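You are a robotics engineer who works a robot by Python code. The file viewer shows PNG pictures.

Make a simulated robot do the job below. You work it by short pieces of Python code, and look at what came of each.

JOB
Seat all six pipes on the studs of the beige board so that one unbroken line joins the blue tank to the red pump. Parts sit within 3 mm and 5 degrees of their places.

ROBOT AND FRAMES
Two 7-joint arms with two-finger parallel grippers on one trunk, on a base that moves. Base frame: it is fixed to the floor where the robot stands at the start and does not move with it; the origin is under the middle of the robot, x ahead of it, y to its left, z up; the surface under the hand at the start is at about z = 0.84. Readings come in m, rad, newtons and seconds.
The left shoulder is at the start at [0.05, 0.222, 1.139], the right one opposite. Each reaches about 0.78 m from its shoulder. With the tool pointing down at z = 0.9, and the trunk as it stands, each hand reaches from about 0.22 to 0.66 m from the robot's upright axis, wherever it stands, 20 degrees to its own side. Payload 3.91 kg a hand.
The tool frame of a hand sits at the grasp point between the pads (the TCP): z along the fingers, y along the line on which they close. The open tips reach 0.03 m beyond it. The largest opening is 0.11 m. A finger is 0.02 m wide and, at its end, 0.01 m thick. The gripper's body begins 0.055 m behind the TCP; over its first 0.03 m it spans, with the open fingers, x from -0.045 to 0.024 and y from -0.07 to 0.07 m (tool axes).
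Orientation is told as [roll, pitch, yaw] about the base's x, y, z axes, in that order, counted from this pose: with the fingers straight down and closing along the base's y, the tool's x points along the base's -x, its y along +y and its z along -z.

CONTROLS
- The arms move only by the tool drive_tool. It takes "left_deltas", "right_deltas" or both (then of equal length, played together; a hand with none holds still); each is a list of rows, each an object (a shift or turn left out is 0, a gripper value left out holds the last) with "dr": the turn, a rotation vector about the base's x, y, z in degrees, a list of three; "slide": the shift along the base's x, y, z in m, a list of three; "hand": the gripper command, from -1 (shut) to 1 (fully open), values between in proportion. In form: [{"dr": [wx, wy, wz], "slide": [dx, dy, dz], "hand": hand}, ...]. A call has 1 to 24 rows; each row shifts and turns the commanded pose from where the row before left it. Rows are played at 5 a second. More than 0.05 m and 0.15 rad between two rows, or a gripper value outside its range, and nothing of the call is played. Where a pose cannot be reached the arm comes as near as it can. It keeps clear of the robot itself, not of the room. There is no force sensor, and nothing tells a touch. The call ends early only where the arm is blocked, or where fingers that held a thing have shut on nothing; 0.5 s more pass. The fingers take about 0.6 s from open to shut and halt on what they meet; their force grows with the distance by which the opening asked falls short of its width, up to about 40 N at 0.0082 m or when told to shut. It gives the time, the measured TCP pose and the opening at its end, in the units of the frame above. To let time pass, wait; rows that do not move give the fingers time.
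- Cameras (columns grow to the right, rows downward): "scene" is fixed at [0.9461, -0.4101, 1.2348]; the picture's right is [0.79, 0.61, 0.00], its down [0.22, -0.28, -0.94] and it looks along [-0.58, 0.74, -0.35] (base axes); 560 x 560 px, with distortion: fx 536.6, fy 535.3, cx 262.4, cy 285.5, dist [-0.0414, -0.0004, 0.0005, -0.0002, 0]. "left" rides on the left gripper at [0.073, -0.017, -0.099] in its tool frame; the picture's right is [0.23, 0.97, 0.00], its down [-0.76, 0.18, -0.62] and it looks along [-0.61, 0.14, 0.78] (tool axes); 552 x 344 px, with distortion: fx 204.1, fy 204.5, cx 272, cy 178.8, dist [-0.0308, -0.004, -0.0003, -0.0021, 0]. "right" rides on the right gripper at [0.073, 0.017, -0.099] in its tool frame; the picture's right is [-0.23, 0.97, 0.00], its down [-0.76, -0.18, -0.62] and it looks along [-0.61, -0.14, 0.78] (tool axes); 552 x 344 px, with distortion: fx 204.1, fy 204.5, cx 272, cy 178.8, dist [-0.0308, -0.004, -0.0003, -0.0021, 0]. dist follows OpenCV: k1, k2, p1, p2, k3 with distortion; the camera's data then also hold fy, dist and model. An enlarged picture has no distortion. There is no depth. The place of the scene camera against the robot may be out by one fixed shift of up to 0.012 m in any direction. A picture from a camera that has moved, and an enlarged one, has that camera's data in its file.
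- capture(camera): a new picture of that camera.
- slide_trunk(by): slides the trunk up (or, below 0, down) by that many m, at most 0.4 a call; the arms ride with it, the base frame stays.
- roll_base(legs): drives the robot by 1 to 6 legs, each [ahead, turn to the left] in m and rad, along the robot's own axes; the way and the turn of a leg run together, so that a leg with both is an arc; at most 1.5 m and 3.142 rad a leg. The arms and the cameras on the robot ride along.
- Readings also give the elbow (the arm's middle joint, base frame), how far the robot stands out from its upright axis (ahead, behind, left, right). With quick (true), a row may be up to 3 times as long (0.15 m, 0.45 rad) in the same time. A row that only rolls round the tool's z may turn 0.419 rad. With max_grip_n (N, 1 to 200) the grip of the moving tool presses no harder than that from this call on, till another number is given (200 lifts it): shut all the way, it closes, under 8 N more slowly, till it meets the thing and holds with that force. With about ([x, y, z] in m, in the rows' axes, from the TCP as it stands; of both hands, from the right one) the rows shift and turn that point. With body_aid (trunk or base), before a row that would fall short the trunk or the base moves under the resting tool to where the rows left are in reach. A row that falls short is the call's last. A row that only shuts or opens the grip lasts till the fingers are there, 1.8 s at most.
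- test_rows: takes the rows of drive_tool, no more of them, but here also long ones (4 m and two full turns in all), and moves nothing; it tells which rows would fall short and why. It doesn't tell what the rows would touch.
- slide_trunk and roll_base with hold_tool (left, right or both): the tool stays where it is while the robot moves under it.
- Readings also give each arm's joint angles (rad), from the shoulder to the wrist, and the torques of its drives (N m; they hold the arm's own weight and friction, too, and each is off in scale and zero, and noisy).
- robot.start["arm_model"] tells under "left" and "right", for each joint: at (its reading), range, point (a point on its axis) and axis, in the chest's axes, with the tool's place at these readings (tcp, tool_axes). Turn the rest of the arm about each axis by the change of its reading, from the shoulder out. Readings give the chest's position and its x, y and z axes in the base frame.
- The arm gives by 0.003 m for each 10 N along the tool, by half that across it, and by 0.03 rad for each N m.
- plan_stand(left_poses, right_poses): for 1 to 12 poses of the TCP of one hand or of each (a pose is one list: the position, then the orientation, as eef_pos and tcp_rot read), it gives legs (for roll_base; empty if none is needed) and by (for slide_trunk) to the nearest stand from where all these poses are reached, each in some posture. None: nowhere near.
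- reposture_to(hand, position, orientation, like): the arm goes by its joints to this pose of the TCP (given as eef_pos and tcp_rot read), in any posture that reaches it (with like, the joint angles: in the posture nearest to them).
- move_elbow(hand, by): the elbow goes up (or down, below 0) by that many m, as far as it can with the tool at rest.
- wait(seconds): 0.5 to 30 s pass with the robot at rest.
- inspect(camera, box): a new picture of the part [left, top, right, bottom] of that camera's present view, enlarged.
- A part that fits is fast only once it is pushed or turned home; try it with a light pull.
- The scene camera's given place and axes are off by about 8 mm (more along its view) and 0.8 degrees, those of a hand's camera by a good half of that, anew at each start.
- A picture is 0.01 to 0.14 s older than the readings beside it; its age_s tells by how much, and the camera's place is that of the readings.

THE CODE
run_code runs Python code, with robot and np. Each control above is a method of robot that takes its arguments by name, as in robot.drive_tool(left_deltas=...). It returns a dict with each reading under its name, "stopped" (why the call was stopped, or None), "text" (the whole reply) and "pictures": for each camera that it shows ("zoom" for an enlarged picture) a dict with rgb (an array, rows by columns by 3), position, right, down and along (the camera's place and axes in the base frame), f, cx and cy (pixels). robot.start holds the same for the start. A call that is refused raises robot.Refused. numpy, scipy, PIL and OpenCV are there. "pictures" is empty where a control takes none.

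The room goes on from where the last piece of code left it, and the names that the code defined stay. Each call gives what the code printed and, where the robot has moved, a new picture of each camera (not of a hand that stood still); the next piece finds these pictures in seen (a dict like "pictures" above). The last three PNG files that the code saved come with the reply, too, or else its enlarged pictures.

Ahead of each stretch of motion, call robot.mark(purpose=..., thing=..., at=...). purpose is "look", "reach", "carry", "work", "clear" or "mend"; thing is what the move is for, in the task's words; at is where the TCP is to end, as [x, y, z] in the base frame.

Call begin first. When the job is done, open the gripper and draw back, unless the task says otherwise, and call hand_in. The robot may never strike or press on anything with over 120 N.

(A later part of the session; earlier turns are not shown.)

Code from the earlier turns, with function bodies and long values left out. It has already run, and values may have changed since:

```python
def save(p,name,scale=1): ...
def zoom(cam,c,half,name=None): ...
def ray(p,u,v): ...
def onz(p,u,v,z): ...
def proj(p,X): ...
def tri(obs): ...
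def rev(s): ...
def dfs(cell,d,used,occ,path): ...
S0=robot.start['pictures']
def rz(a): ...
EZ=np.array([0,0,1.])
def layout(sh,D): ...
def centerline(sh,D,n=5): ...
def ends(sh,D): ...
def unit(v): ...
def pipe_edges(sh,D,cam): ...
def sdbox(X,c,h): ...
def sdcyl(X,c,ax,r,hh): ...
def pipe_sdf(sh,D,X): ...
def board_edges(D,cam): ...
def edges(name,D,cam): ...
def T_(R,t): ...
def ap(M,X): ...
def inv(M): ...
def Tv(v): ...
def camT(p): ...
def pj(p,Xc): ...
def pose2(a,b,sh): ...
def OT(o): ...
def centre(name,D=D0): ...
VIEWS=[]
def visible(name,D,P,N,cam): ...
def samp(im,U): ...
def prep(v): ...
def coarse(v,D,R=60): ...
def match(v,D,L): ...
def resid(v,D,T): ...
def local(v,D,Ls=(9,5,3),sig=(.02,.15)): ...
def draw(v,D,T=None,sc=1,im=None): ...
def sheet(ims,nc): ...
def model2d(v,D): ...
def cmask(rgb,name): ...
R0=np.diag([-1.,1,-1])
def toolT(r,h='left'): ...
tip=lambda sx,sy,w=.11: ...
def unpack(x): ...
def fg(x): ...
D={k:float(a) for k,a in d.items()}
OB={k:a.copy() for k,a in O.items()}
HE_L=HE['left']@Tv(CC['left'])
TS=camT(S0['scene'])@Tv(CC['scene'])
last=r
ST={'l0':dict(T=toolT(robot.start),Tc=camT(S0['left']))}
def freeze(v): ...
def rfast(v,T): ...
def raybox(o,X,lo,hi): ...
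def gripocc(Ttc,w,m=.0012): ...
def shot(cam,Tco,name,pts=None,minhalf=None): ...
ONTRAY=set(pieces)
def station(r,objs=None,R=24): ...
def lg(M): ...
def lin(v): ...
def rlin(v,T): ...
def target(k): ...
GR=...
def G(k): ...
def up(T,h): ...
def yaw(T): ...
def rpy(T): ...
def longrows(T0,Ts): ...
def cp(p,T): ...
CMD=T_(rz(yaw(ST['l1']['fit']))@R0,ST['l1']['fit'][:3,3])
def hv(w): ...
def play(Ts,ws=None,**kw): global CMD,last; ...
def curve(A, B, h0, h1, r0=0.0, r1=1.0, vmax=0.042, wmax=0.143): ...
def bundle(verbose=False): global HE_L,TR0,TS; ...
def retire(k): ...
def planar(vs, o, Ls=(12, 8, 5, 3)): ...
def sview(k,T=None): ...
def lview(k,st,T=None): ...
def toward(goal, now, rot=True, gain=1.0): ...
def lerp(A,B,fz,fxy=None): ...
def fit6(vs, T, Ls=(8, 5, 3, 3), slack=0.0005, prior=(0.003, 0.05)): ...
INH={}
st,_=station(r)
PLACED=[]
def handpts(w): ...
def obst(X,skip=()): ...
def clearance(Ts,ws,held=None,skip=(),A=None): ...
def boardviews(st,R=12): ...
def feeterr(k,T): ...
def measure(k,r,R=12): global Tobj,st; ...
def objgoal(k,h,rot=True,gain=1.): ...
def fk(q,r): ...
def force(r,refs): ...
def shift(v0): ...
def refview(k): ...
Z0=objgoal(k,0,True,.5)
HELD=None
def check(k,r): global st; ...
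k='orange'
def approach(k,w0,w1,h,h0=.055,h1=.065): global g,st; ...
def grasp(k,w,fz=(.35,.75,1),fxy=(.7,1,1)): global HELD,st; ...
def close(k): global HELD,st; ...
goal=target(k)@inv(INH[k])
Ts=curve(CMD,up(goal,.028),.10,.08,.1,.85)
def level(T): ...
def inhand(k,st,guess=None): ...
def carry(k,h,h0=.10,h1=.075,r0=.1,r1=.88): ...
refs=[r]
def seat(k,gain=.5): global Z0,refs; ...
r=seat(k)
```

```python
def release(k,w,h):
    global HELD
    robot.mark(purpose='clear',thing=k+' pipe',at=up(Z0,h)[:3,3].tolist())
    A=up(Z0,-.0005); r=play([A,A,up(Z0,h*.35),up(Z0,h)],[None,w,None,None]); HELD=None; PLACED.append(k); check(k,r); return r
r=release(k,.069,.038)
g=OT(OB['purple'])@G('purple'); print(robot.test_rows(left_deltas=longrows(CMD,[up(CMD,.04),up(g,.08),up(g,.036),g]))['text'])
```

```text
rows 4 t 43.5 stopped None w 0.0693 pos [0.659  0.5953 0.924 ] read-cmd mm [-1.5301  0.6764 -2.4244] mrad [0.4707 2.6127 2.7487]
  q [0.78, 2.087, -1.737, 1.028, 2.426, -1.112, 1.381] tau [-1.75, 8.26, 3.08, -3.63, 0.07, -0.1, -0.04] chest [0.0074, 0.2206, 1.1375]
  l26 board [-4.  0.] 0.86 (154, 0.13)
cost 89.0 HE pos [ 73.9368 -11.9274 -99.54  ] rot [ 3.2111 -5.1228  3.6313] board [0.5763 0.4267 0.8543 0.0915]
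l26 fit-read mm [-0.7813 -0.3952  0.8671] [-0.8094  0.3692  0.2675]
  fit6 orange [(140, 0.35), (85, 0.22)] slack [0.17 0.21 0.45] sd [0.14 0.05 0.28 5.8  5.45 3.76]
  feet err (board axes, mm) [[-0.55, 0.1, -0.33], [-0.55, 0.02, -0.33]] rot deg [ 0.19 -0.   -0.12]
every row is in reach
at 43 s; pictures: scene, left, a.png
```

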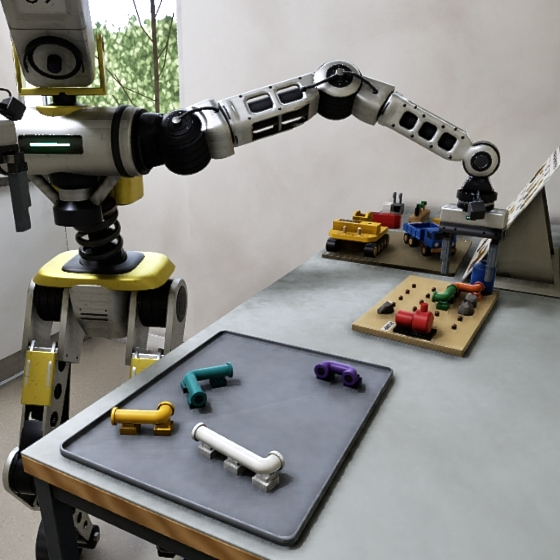

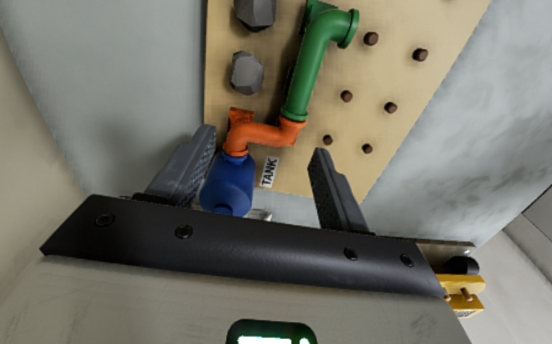

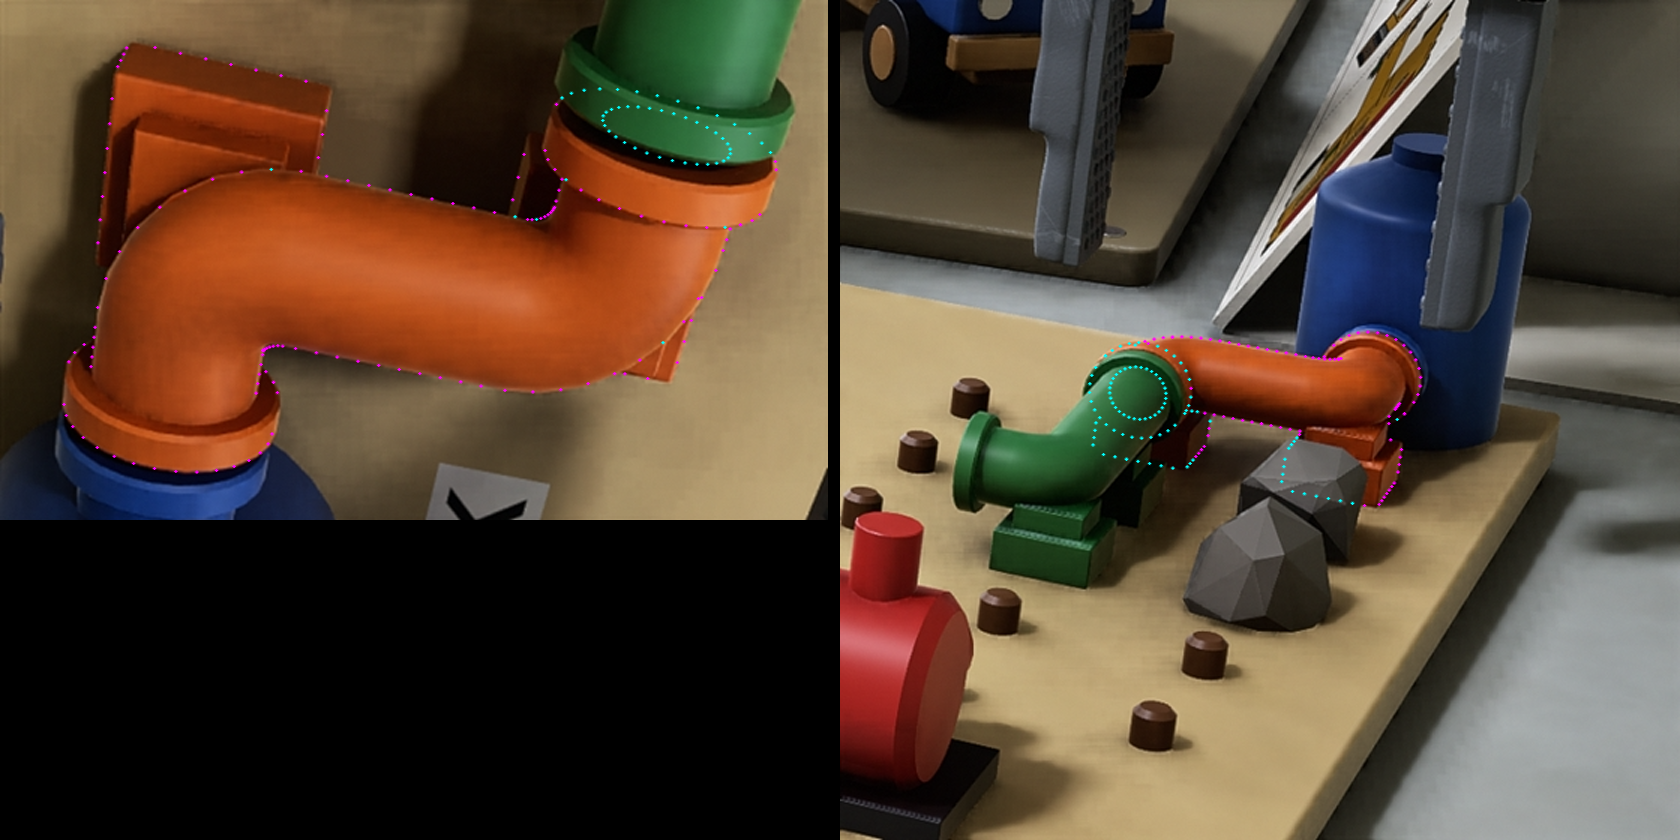

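```python
k='purple'; r=approach(k,.069,.076,.036)
```

```text
scene check purple [-0.04  0.01  0.   -2.27] [166] 0.2
14 {'pump': 30.5, 'tank': 21.4, 'rock': 27.6, 'purple': 18.0, 'green': 22.3, 'orange': 20.4}
rows 14 t 46.6 stopped None w 0.075 pos [0.6236 0.1855 0.9113] read-cmd mm [ 0.1523  0.8528 -2.5132] mrad [-2.4956 -3.4311  3.3042]
  q [-0.332, 2.108, -0.312, 1.703, 2.114, -0.902, 2.705] tau [6.9, 7.85, 4.26, -1.94, -0.02, 0.09, -0.05] chest [0.0064, 0.2196, 1.1391]
l27 purple [10. -2.] (196, 0.41)
cost 99.2 HE pos [ 73.9586 -11.9533 -99.5633] rot [ 3.2264 -5.2209  3.6549] board [0.5763 0.4267 0.8543 0.0914]
l27 fit-read mm [0.7106 0.4175 0.3929] [ 1.4106 -1.0305 -1.2085]
grasp err (tool axes) [ -1.18  -1.12 -33.88   4.41   1.96  -5.3 ]
at 47 s; pictures: scene, left, a.png
```

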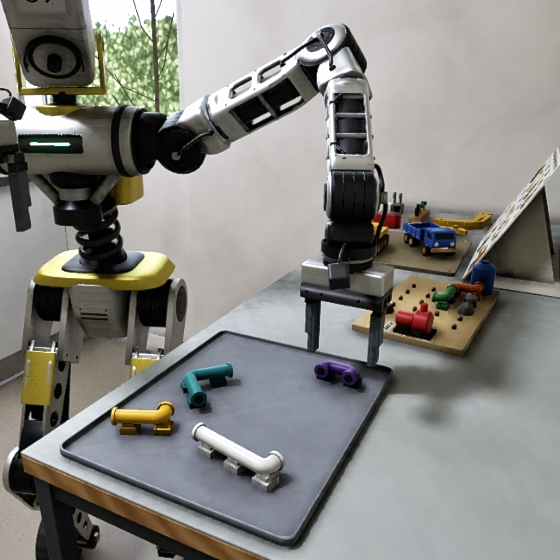

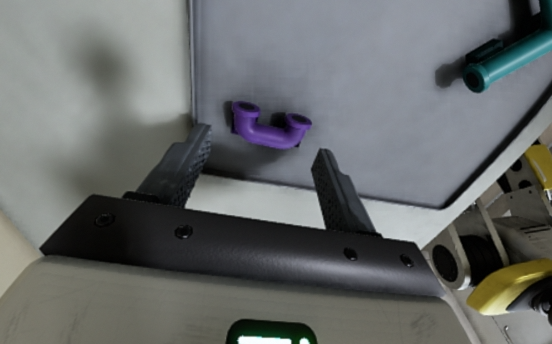

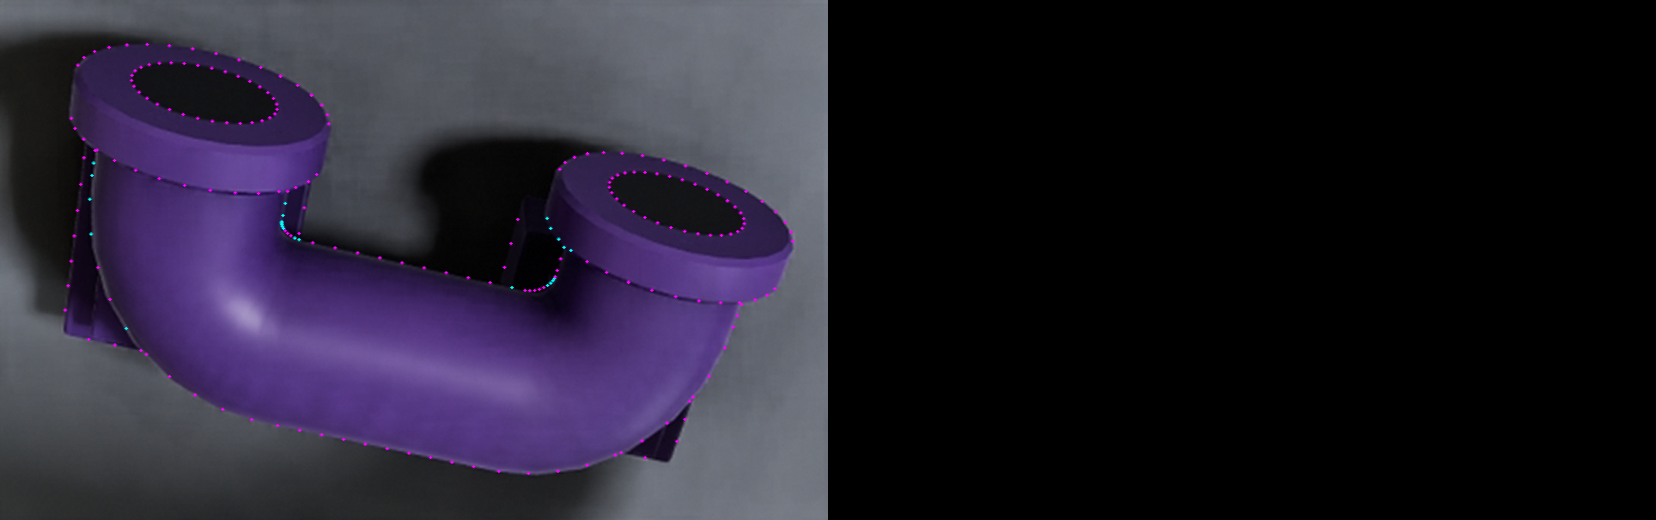

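```python
pl=cp(S0['left'],ST[st]['fit']@HE_L); rim=ap(inv(g),onz(pl,197,115,OB[k][2])); print('rim in tool frame',rim)
if abs(rim[1])>.053: r=grasp(k,.072)
```

```text
rim in tool frame [-0.0039 -0.0604  0.0335]
{'purple': 5.0}
rows 3 t 47.6 stopped None w 0.0721 pos [0.6213 0.182  0.8785] read-cmd mm [-1.2261 -1.3131 -1.4328] mrad [ 0.8889  0.9377 -2.0455]
  q [-0.459, 2.068, -0.246, 1.688, 2.065, -0.841, 2.731] tau [7.33, 7.71, 4.05, -1.75, -0.07, 0.08, 0.15] chest [0.0065, 0.2195, 1.1391]
l28 purple [10. -6.] (192, 0.34)
cost 101.7 HE pos [ 73.9684 -12.0014 -99.5721] rot [ 3.2689 -5.3908  3.8291] board [0.5763 0.4266 0.8543 0.0911]
l28 fit-read mm [0.7315 1.0751 0.0358] [ 0.8072 -0.3539 -0.7099]
grasp err (tool axes) [ 1.18  1.48 -0.72 -2.19 -2.36  2.49]
rows 1 t 48.6 stopped None w 0.0591 pos [0.6211 0.182  0.8786] read-cmd mm [-1.4261 -1.3131 -1.3328] mrad [-1.0883  0.6364 -2.0463]
  q [-0.457, 2.068, -0.248, 1.689, 2.065, -0.84, 2.731] tau [6.63, 7.81, 4.27, -2.25, -0.02, -0.04, 0.07] chest [0.0064, 0.2196, 1.1391]
  fit6 purple [(189, 0.29), (163, 0.36)] slack [-0.17  0.09  0.29] sd [0.1  0.05 0.19 2.89 3.24 1.98]
  in hand vs plan (tool axes, mm mrad) [-0.83 -0.19  0.81  3.58  1.76  1.87]
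at 49 s; pictures: scene, left, a.png
```

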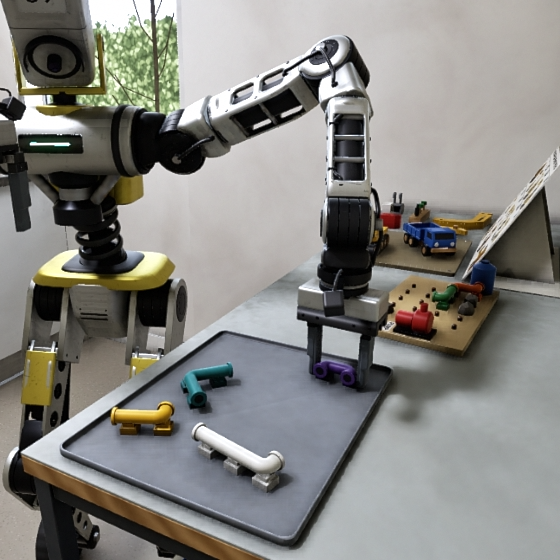

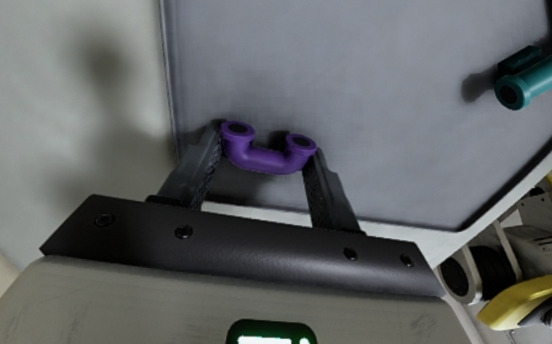

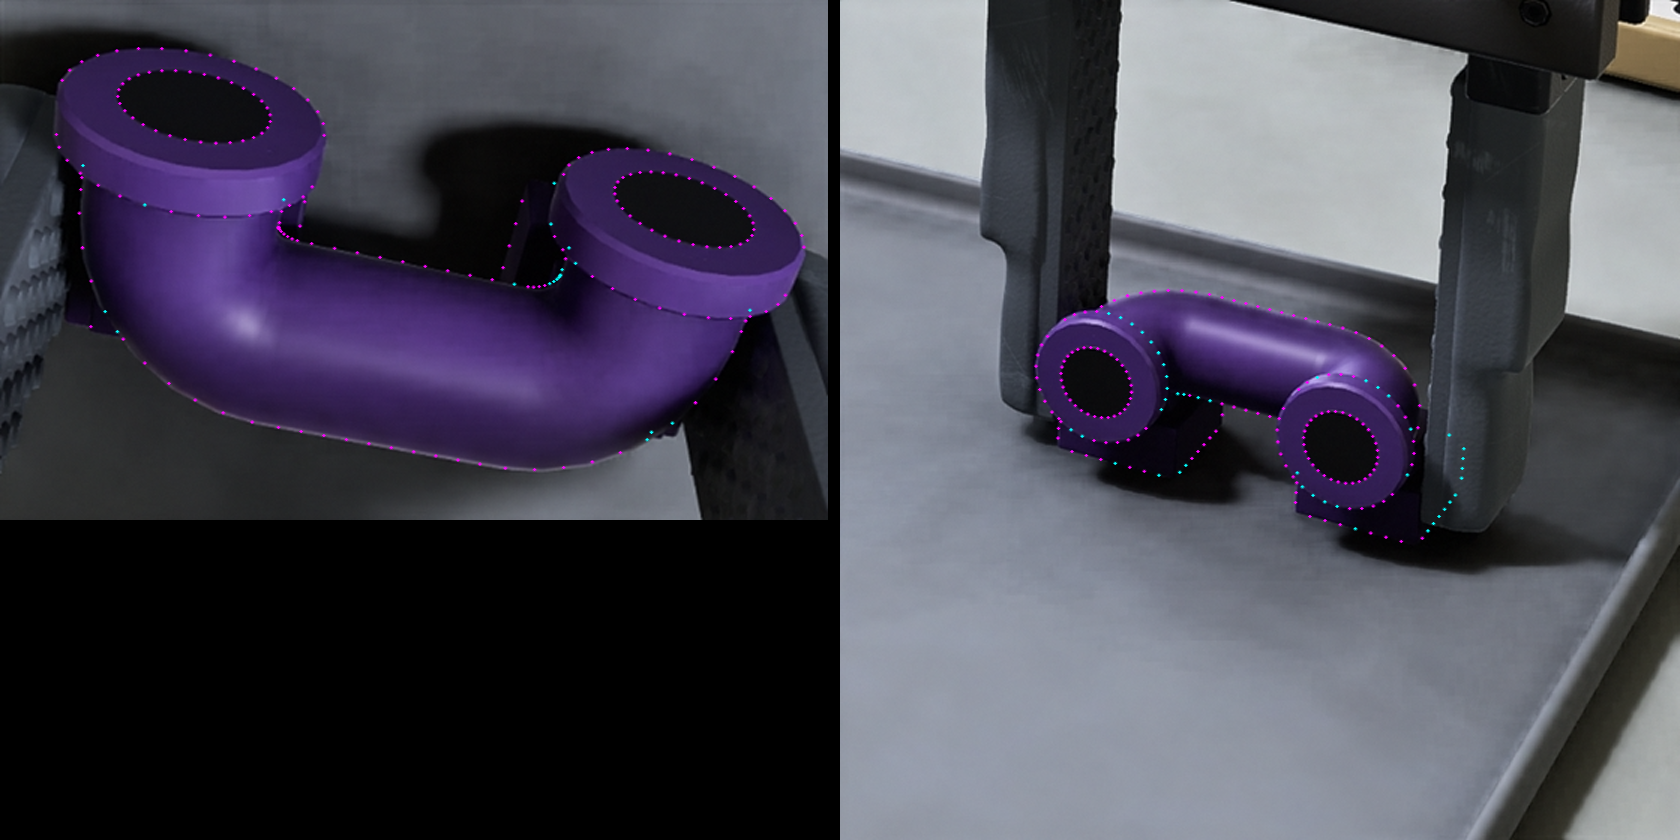

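```python
r=carry(k,.024); refs=[r]
print(clearance([level(target(k)@inv(INH[k]))],[.068],k))
```

```text
16 {'pump': 25.8, 'tank': 46.1, 'rock': 50.2, 'green': 15.7, 'orange': 12.8}
rows 16 t 52.2 stopped None w 0.0591 pos [0.5807 0.5886 0.9095] read-cmd mm [-0.9201  1.7218 -3.0985] mrad [6.8718 1.6669 6.2645]
  q [0.862, 2.33, -1.815, 1.452, 2.262, -0.946, 1.524] tau [-3.81, 7.02, 3.86, -2.55, -0.02, 0.07, 0.12] chest [0.0079, 0.2195, 1.1382]
  l30 board [-4.  2.] 0.86 (92, 0.26)
cost 97.9 HE pos [ 73.9988 -11.984  -99.6396] rot [ 3.3876 -5.6521  4.0909] board [0.5763 0.4266 0.8543 0.0908]
l30 fit-read mm [-0.3059 -0.4466  0.754 ] [-0.1931  0.3451  0.7977]
  fit-cmd [-1.23  1.28 -2.34] [ 1.2 -6.7  5.5]
  fit6 purple [(183, 0.34), (155, 0.2)] slack [-0.02  0.2   0.54] sd [0.09 0.05 0.17 3.6  3.38 2.3 ]
  in hand vs plan (tool axes, mm mrad) [-0.82 -0.18  0.59  3.66  1.9   2.37]
  feet err (board axes, mm) [[-1.11, 1.63, 21.96], [-1.11, 1.42, 21.86]] rot deg [ 0.27 -0.14  0.3 ]
{'tank': 25.6, 'rock': 41.8, 'green': 11.3, 'orange': 5.7}
at 52 s; pictures: scene, left, a.png
```

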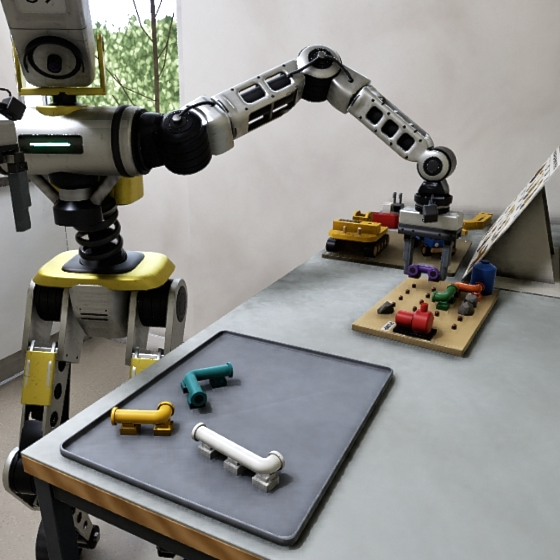

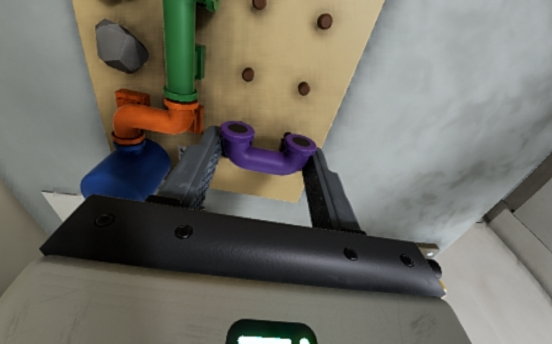

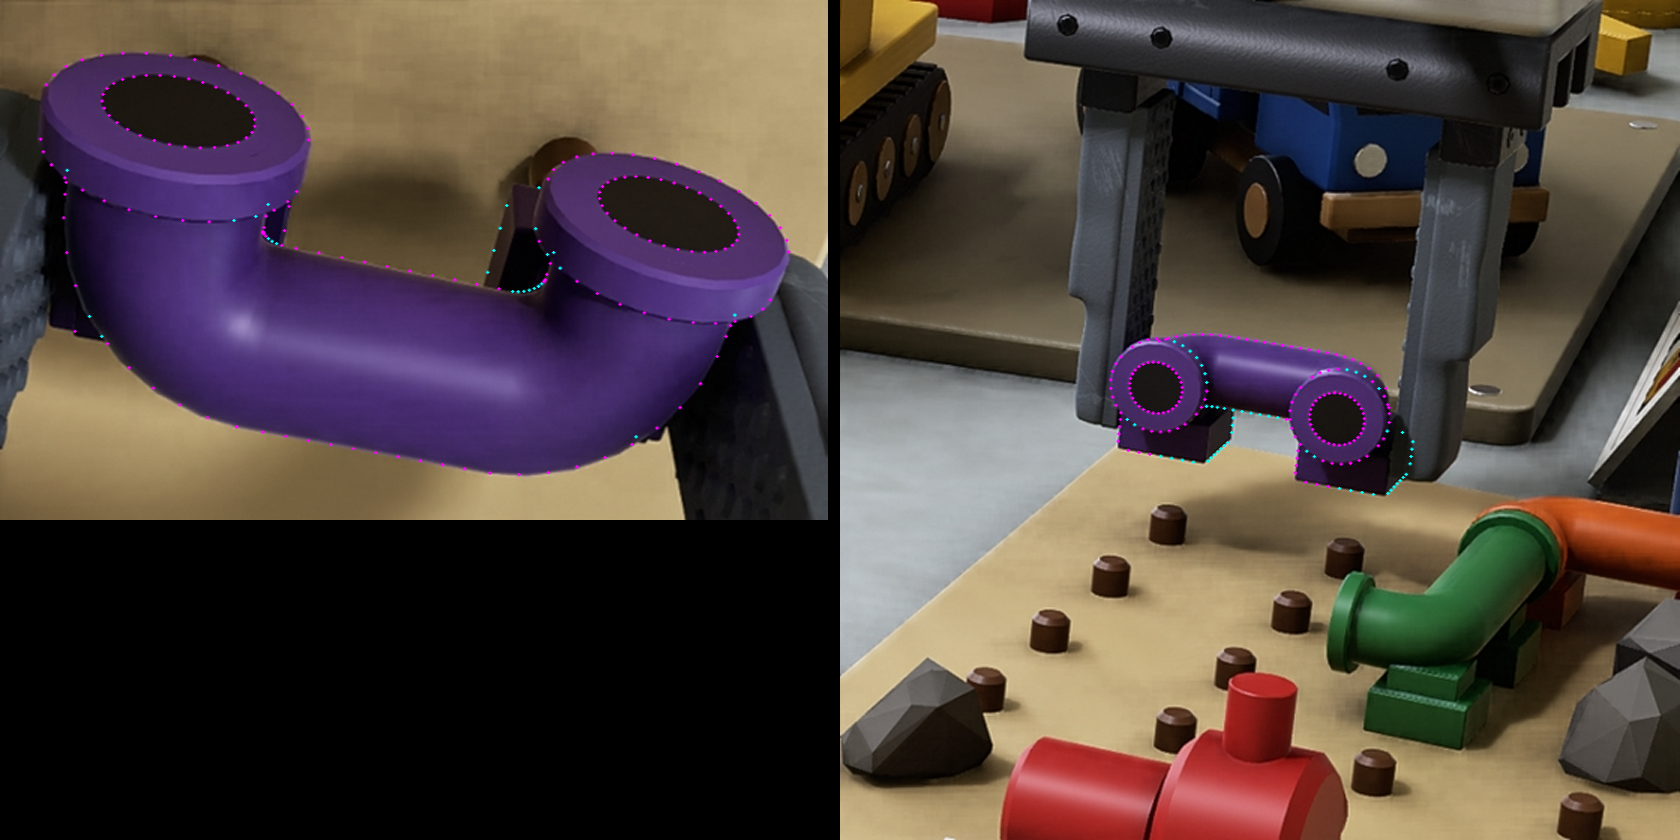

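```python
def seat(k,gain=.5,gxy=.75):
    global Z0,refs
    A=objgoal(k,.0095,True,gain); A[:2,3]=CMD[:2,3]+gxy*(A[:2,3]-CMD[:2,3])
    r=play(lerp(CMD,A,[.3,.7,1],[.8,1,1])); force(r,refs); measure(k,r); e=feeterr(k,Tobj)
    if np.abs(e[:,:2]).max()>1.5 or np.abs(e[:,2]-9.5).max()>2: print('not seating'); return r
    refs=refs+[r]; Z0=objgoal(k,0,False); Z0[:2,3]=CMD[:2,3]+.8*(Z0[:2,3]-CMD[:2,3])
    robot.mark(purpose='work',thing=k+' pipe',at=Z0[:3,3].tolist())
    r=play(lerp(CMD,up(Z0,-.004),[.2,.45,.75,1],[.9,1,1,1])); force(r,refs); n0=len(VIEWS); measure(k,r); del VIEWS[n0:]; return r
r=seat(k)
```

```text
rows 3 t 53.3 stopped None w 0.0591 pos [0.5807 0.5867 0.8996] read-cmd mm [-1.8733  0.8236 -0.5872] mrad [ 6.283   1.3461 -2.1238]
  q [0.876, 2.307, -1.84, 1.447, 2.255, -0.923, 1.522] tau [-3.82, 6.84, 3.8, -2.56, -0.03, -0.01, 0.07] chest [0.0079, 0.2195, 1.1382]
  force by hand [-0.21  0.    0.08 -0.02  0.03 -0.04] fk-cmd [-0.97  0.36 -0.99]
  l31 board [4. 6.] 0.87 (90, 0.4)
cost 99.9 HE pos [ 74.0156 -12.004  -99.6388] rot [ 3.3492 -5.5264  3.9458] board [0.5762 0.4266 0.8543 0.091 ]
l31 fit-read mm [ 0.9656 -0.3764 -0.1847] [ 0.211  -0.0073  0.1159]
  fit-cmd [-0.91  0.45 -0.77] [ 0.6 -6.4 -2.2]
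  fit6 purple [(177, 0.36), (156, 0.31)] slack [-0.07  0.09  0.38] sd [0.1  0.05 0.18 3.67 3.4  2.34]
  in hand vs plan (tool axes, mm mrad) [-0.82 -0.19  0.58  3.64 -0.2   2.02]
  feet err (board axes, mm) [[0.1, -0.6, 11.11], [0.1, -0.4, 11.03]] rot deg [ 0.24 -0.11 -0.29]
  feet err (board axes, mm) [[0.1, -0.6, 11.11], [0.1, -0.4, 11.03]] rot deg [ 0.24 -0.11 -0.29]
rows 4 t 54.6 stopped None w 0.0591 pos [0.5821 0.5866 0.8884] read-cmd mm [-0.3578  0.3358  3.2827] mrad [ 4.2018  2.1638 -2.1247]
  q [0.899, 2.281, -1.873, 1.429, 2.257, -0.906, 1.518] tau [-3.56, 4.71, 1.62, -1.95, -0.03, -0.08, 0.0] chest [0.0065, 0.2191, 1.1396]
  force by hand [-0.54  1.64 -8.31 -0.26  0.01 -0.06] fk-cmd [-1.06 -0.22  3.88]
  l32 board [-2.  0.] 0.89 (89, 0.4)
cost 100.3 HE pos [ 74.0213 -11.998  -99.6258] rot [ 3.3005 -5.5735  3.9983] board [0.5763 0.4266 0.8543 0.091 ]
l32 fit-read mm [-0.2614  0.0638 -0.1684] [-0.0739 -0.1559  0.1896]
  fit-cmd [-0.62  0.4   3.11] [ 1.9 -4.5 -2.3]
  fit6 purple [(166, 0.3), (153, 0.22)] slack [-0.1   0.07  0.29] sd [0.1  0.05 0.17 3.62 3.33 2.35]
  in hand vs plan (tool axes, mm mrad) [-0.85 -0.18  0.69  3.72  1.55  1.95]
  feet err (board axes, mm) [[0.23, -0.32, -0.22], [0.23, -0.12, -0.25]] rot deg [ 0.03 -0.04 -0.28]
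at 55 s; pictures: scene, left, a.png
```

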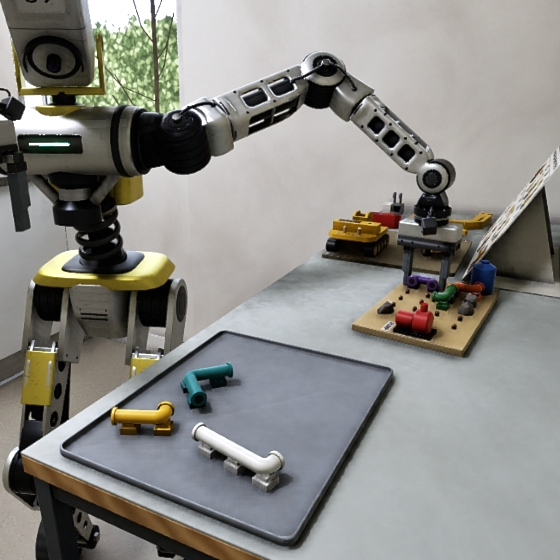

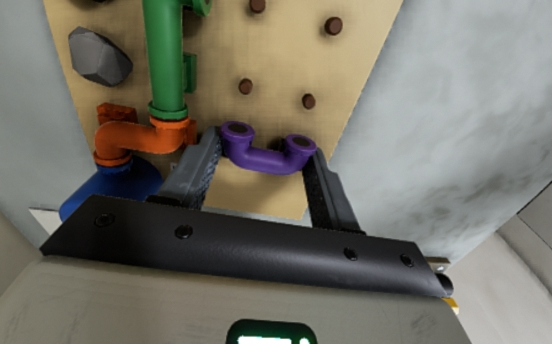

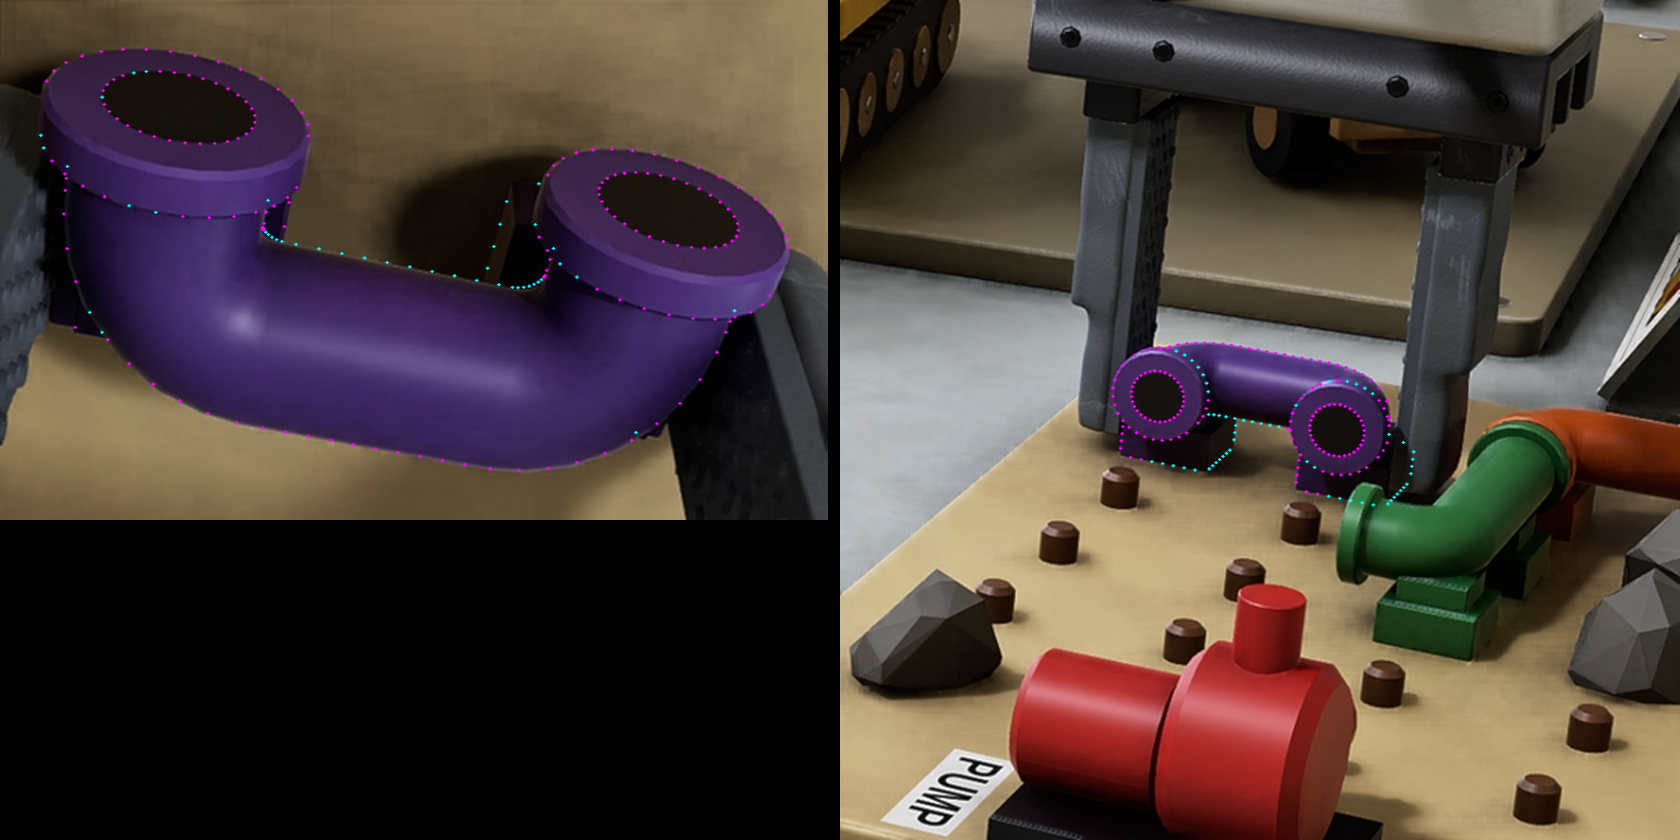

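```python
r=release(k,.068,.036)
k='yellow'; g=OT(OB[k])@G(k); b=target(k)@G(k)
t=robot.test_rows(left_deltas=longrows(CMD,[up(CMD,.04),up(g,.08),g,up(g,.1),up(b,.08),up(b,-.005)]))['text']; print(t)
if t.startswith('every'): r=approach(k,.068,.034,.028)
```

```text
rows 4 t 56.1 stopped None w 0.0681 pos [0.5825 0.5875 0.9249] read-cmd mm [ 0.0422  1.2358 -0.2173] mrad [ 4.2018  2.1638 -2.1247]
  q [0.829, 2.346, -1.778, 1.449, 2.288, -0.976, 1.504] tau [-3.48, 6.83, 3.62, -3.25, 0.0, -0.01, 0.02] chest [0.0084, 0.2194, 1.1385]
  l33 board [-2.  2.] 0.85 (90, 0.42)
cost 100.3 HE pos [ 74.0275 -11.997  -99.6401] rot [ 3.3391 -5.5641  4.0032] board [0.5762 0.4266 0.8543 0.091 ]
l33 fit-read mm [-0.1762 -0.305  -0.0221] [-0.1223  0.0561  0.1009]
  fit6 purple [(182, 0.31), (153, 0.18)] slack [-0.11  0.14  0.45] sd [0.09 0.05 0.22 3.84 3.89 1.91]
  feet err (board axes, mm) [[0.23, -0.29, -0.46], [0.23, -0.1, -0.45]] rot deg [-0.2   0.01 -0.27]
every row is in reach
scene check yellow [-0.14  0.08  0.   -1.1 ] [105] 0.2
20 {'pump': 32.2, 'tank': 43.1, 'rock': 49.5, 'yellow': 13.9, 'white': 54.5, 'teal': 44.6, 'green': 20.5, 'orange': 18.8, 'purple': 18.1}
rows 20 t 60.4 stopped None w 0.0344 pos [ 0.5026 -0.0612  0.9121] read-cmd mm [ 0.0315 -0.268  -1.7262] mrad [ 3.7396 -3.4663  0.1619]
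  q [-1.038, 2.525, 0.574, 1.527, 2.115, -0.997, 2.18] tau [13.15, 1.95, 4.65, -2.06, -0.07, 0.11, 0.1] chest [0.0068, 0.2191, 1.1384]
l34 yellow [-4.  2.] (164, 0.24)
l34 teal [-4.  2.] (87, 0.31)
cost 102.4 HE pos [ 74.0073 -12.0157 -99.6434] rot [ 3.3076 -5.1572  3.7139] board [0.5762 0.4266 0.8543 0.0914]
l34 fit-read mm [-0.7528  0.3206 -0.0358] [-0.5642  0.1223 -0.3755]
grasp err (tool axes) [  0.7    0.62 -26.23  -1.56  -4.88  -0.39]
at 60 s; pictures: scene, left, a.png
```

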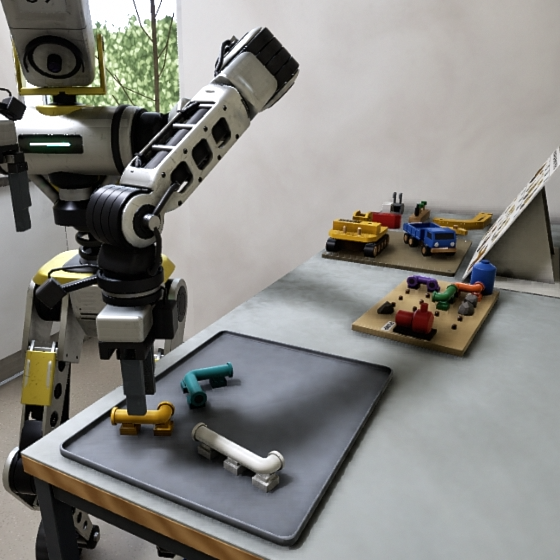

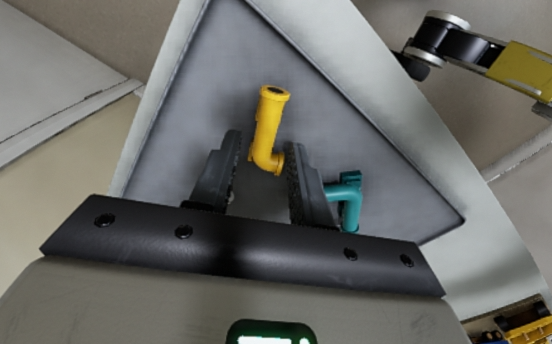

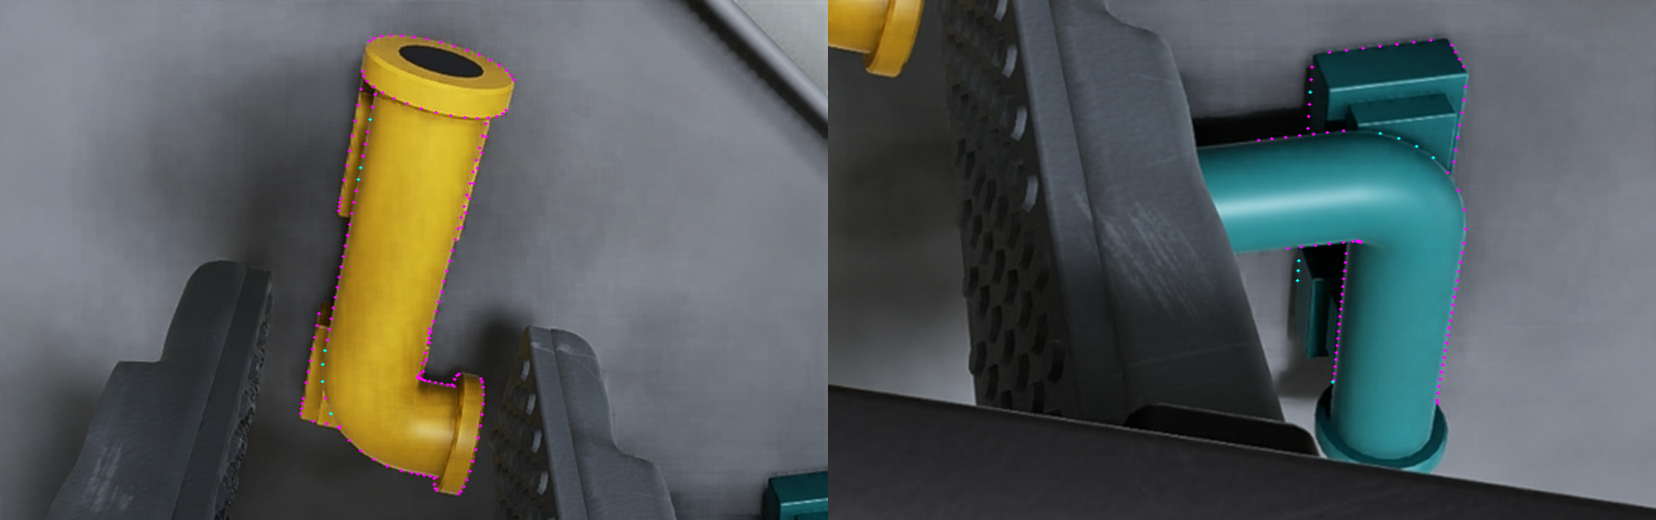

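```python
GR['yellow']=([.0168,0,.0415],0)
def grasp(k,w,fz=(.35,.75,1),fxy=(.7,1,1),gxy=.6):
    global st
    g=OT(OB[k])@G(k); A=toward(g,ST[st].get('fit',ST[st]['T']),gain=.5); A[:3,3]=g[:3,3]+(A[:3,3]-g[:3,3])*[gxy,gxy,.75]
    Ts=lerp(CMD,A,fz,fxy); ws=list(np.linspace(last['left_grip_width'],w,len(Ts)+1)[1:]); print(clearance(Ts,ws))
    r=play(Ts,ws); st,vs=station(r,[k]); assert vs; bundle()
    e=lg(inv(OT(OB[k])@G(k))@ST[st]['fit'])*1000; print('grasp err (tool axes)',e.round(2))
    if np.abs(e[:3]).max()>1.6: print('not closing'); return r
    return close(k)
r=grasp(k,.027)
```

```text
{'yellow': 2.7, 'white': 52.2, 'teal': 41.9}
rows 3 t 61.7 stopped None w 0.026 pos [ 0.5029 -0.0602  0.8843] read-cmd mm [ 0.2585  1.2099 -2.8577] mrad [ 1.25   -2.1054 -1.6454]
  q [-1.101, 2.531, 0.567, 1.511, 2.1, -0.941, 2.178] tau [13.23, 1.68, 4.13, -2.15, -0.03, -0.11, 0.12] chest [0.0066, 0.219, 1.1384]
l35 yellow [ 0. -2.] (131, 0.27)
cost 103.4 HE pos [ 73.998  -12.0257 -99.6524] rot [ 3.3156 -5.09    3.7313] board [0.5762 0.4266 0.8543 0.0914]
l35 fit-read mm [0.1532 0.2354 0.3799] [-0.315  -0.0104 -0.4448]
grasp err (tool axes) [-1.54  0.65  1.14  0.68 -0.01  1.15]
rows 1 t 62.3 stopped None w 0.0149 pos [ 0.5039 -0.0597  0.8877] read-cmd mm [1.2585 1.7099 0.5423] mrad [ 1.25   -2.1054 -1.6454]
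  q [-1.098, 2.531, 0.567, 1.511, 2.1, -0.942, 2.18] tau [12.61, 1.19, 4.51, -2.41, -0.06, 0.01, 0.01] chest [0.0068, 0.2191, 1.1384]
  fit6 yellow [(80, 0.26), (96, 0.19)] slack [-0.13  0.33  0.47] sd [0.17 0.12 0.39 4.87 3.33 4.51]
  in hand vs plan (tool axes, mm mrad) [ 1.64 -0.34 -0.71 -0.11  2.41 24.18]
at 62 s; pictures: scene, left, a.png
```

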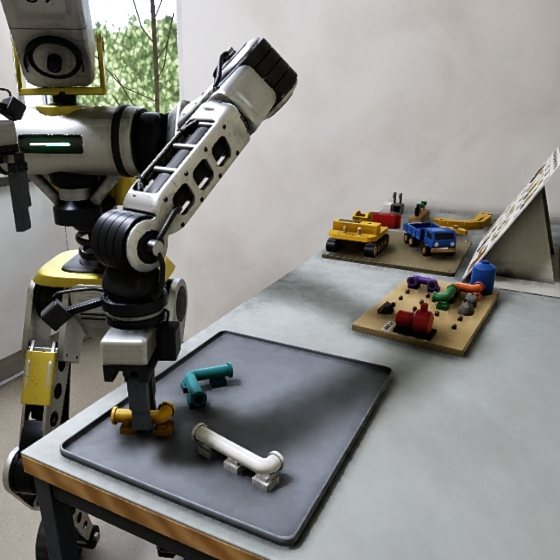

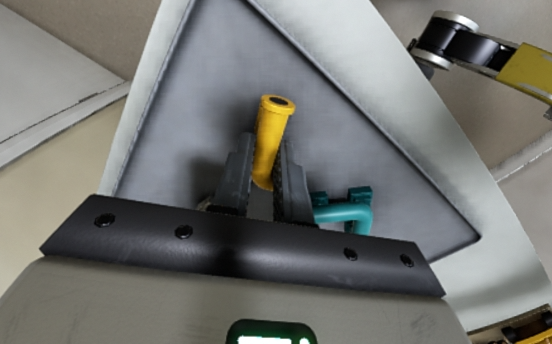

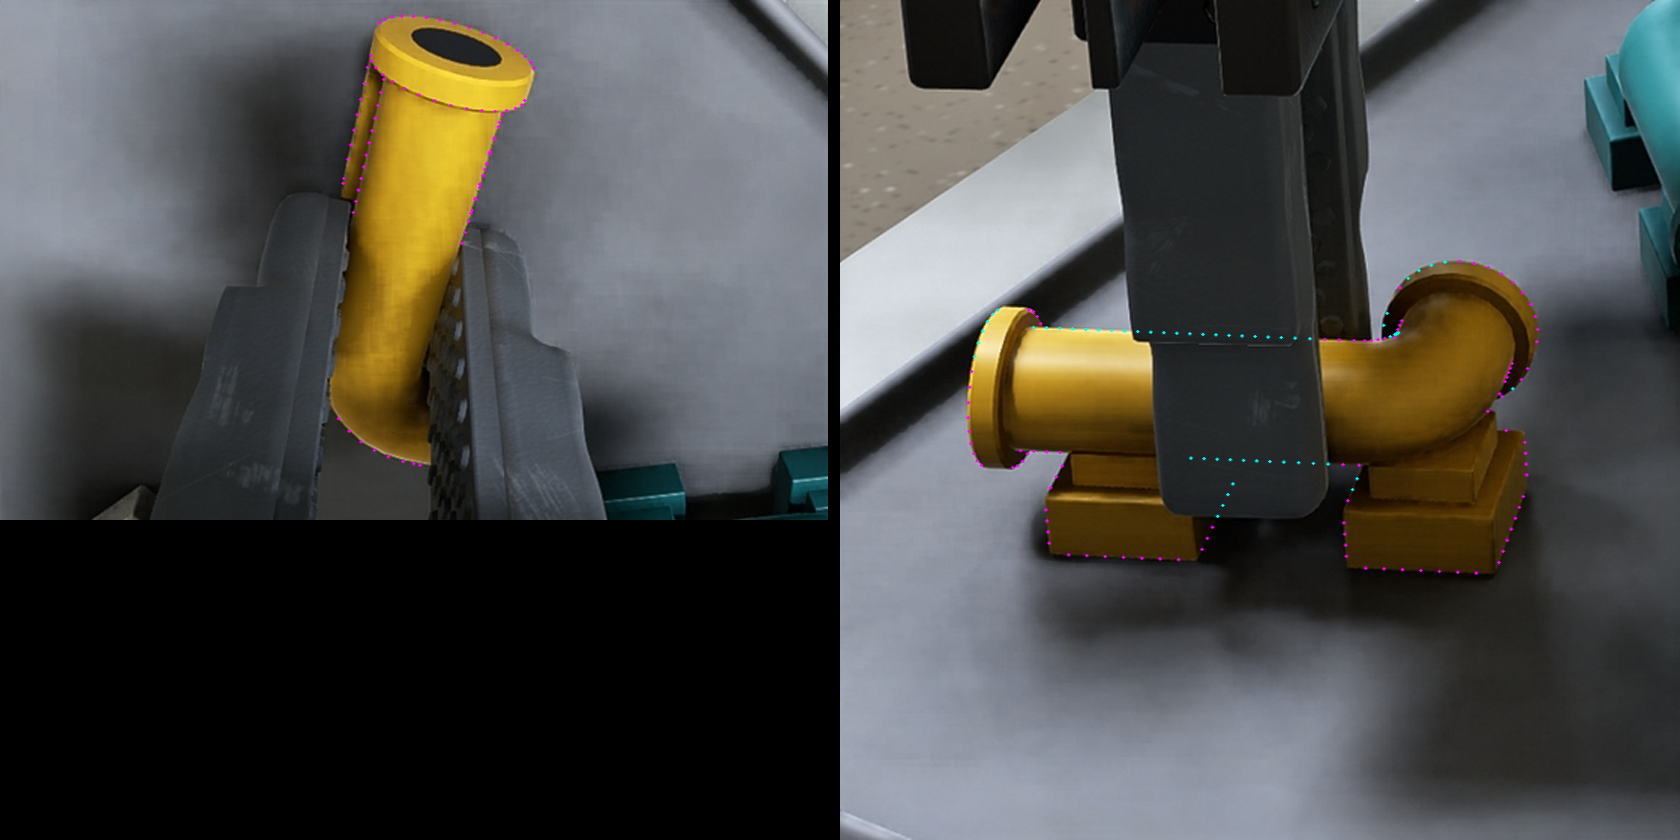

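```python
r=carry(k,.029); refs=[r]
print(clearance([level(target(k)@inv(INH[k]))],[.025],k))
```

```text
22 {'pump': 30.3, 'rock': 46.6, 'white': 34.2, 'teal': 26.7, 'green': 8.7, 'orange': 24.7, 'purple': 8.8}
rows 22 t 67.4 stopped None w 0.0148 pos [0.606  0.5309 0.9215] read-cmd mm [-1.1811 -0.6088 -2.5655] mrad [-2.2184  1.7546  1.1973]
  q [-1.047, 0.782, 1.508, 1.517, 1.178, -1.852, -1.312] tau [-3.37, 5.16, 5.59, 2.48, -0.07, 0.0, 0.12] chest [0.0071, 0.2212, 1.1397]
  l37 board [-8. -6.] 0.92 (26, 0.22)
  l37 board [-4. -2.] 0.68 (44, 0.27)
cost 108.8 HE pos [ 74.0737 -11.9982 -99.6955] rot [ 3.1078 -4.9124  3.7452] board [0.5761 0.4266 0.8543 0.0915]
l37 fit-read mm [0.831  0.5404 1.1357] [-1.3072 -0.5     0.052 ]
  fit-cmd [-0.35 -0.07 -1.43] [-0.7 -2.5  1.1]
  fit6 yellow [(77, 0.34), (92, 0.33)] slack [0.07 0.03 0.05] sd [0.17 0.13 0.37 4.8  4.51 4.94]
  in hand vs plan (tool axes, mm mrad) [ 1.02 -0.25  0.3  -2.27  2.77 21.38]
  feet err (board axes, mm) [[-0.17, -0.61, 26.57], [-0.02, -0.61, 26.56]] rot deg [ 0.02 -0.09  0.22]
{'rock': 38.3, 'green': 1.5, 'orange': 19.6, 'purple': 1.6}
at 67 s; pictures: scene, left, a.png
```

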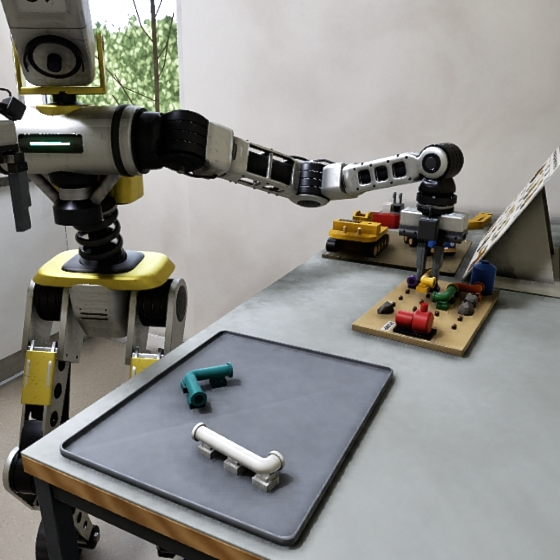

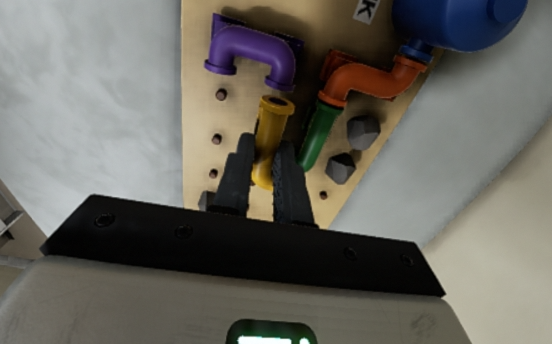

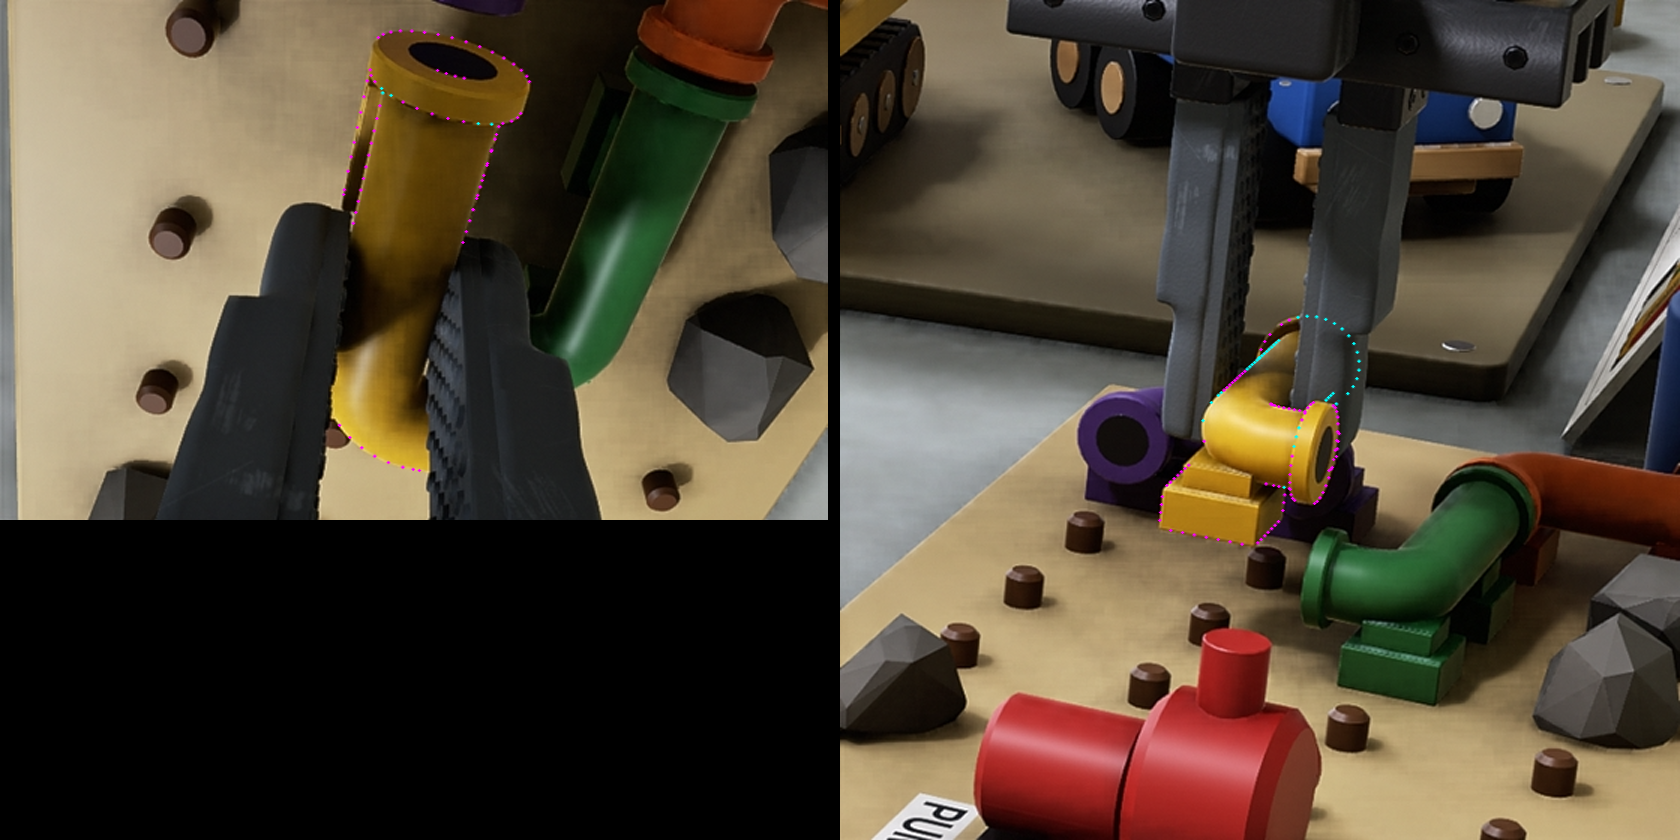

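```python
print(last['left_elbow'])
pa=zoom('scene',(365,215),75); save(pa,'a.png',1.5)
sS=cp(S0['scene'],TS); sL=cp(S0['left'],ST['l0']['fit']@HE_L)
print('excavator near corner',onz(sL,455,80,.89),onz(sL,430,138,.89),'cab',onz(sL,510,118,.9),'truck',onz(sL,430,190,.9))
print('mat corner',tri([(sL,441,58),(sS,321,253)]))
print(proj(sS,np.array(last['left_elbow'])))
v=lview('purple',st,target('purple')); T=fit6([v,sview('purple',target('purple'))],target('purple'),prior=(.003,.005)); feeterr('purple',T)
v2=lview('orange',st,target('orange')); T=fit6([v2,sview('orange',target('orange'))],target('orange'),prior=(.003,.005)); feeterr('orange',T)
```

```text
[0.3303, 0.5542, 1.0409]
excavator near corner [0.3022 0.6964 0.89  ] [0.4017 0.7253 0.89  ] cab [0.3269 0.8377 0.9   ] truck [0.5092 0.8054 0.9   ]
mat corner (array([0.2805, 0.6816, 0.8516]), array([0.0013, 0.0013]))
[[311.9571 184.4612]]
  fit6 purple [(127, 0.48), (76, 0.2)] slack [-0.12  0.01  0.16] sd [0.06 0.08 0.28 4.13 3.47 2.28]
  feet err (board axes, mm) [[0.27, -0.29, -0.04], [0.27, -0.19, -0.02]] rot deg [-0.09  0.04 -0.14]
  fit6 orange [(142, 0.55), (89, 0.2)] slack [0.11 0.08 0.14] sd [0.05 0.13 0.27 3.84 3.68 2.21]
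  feet err (board axes, mm) [[-0.39, -0.03, 0.05], [-0.39, 0.05, 0.08]] rot deg [-0.1  -0.04  0.13]
at 67 s; pictures: a.png
```

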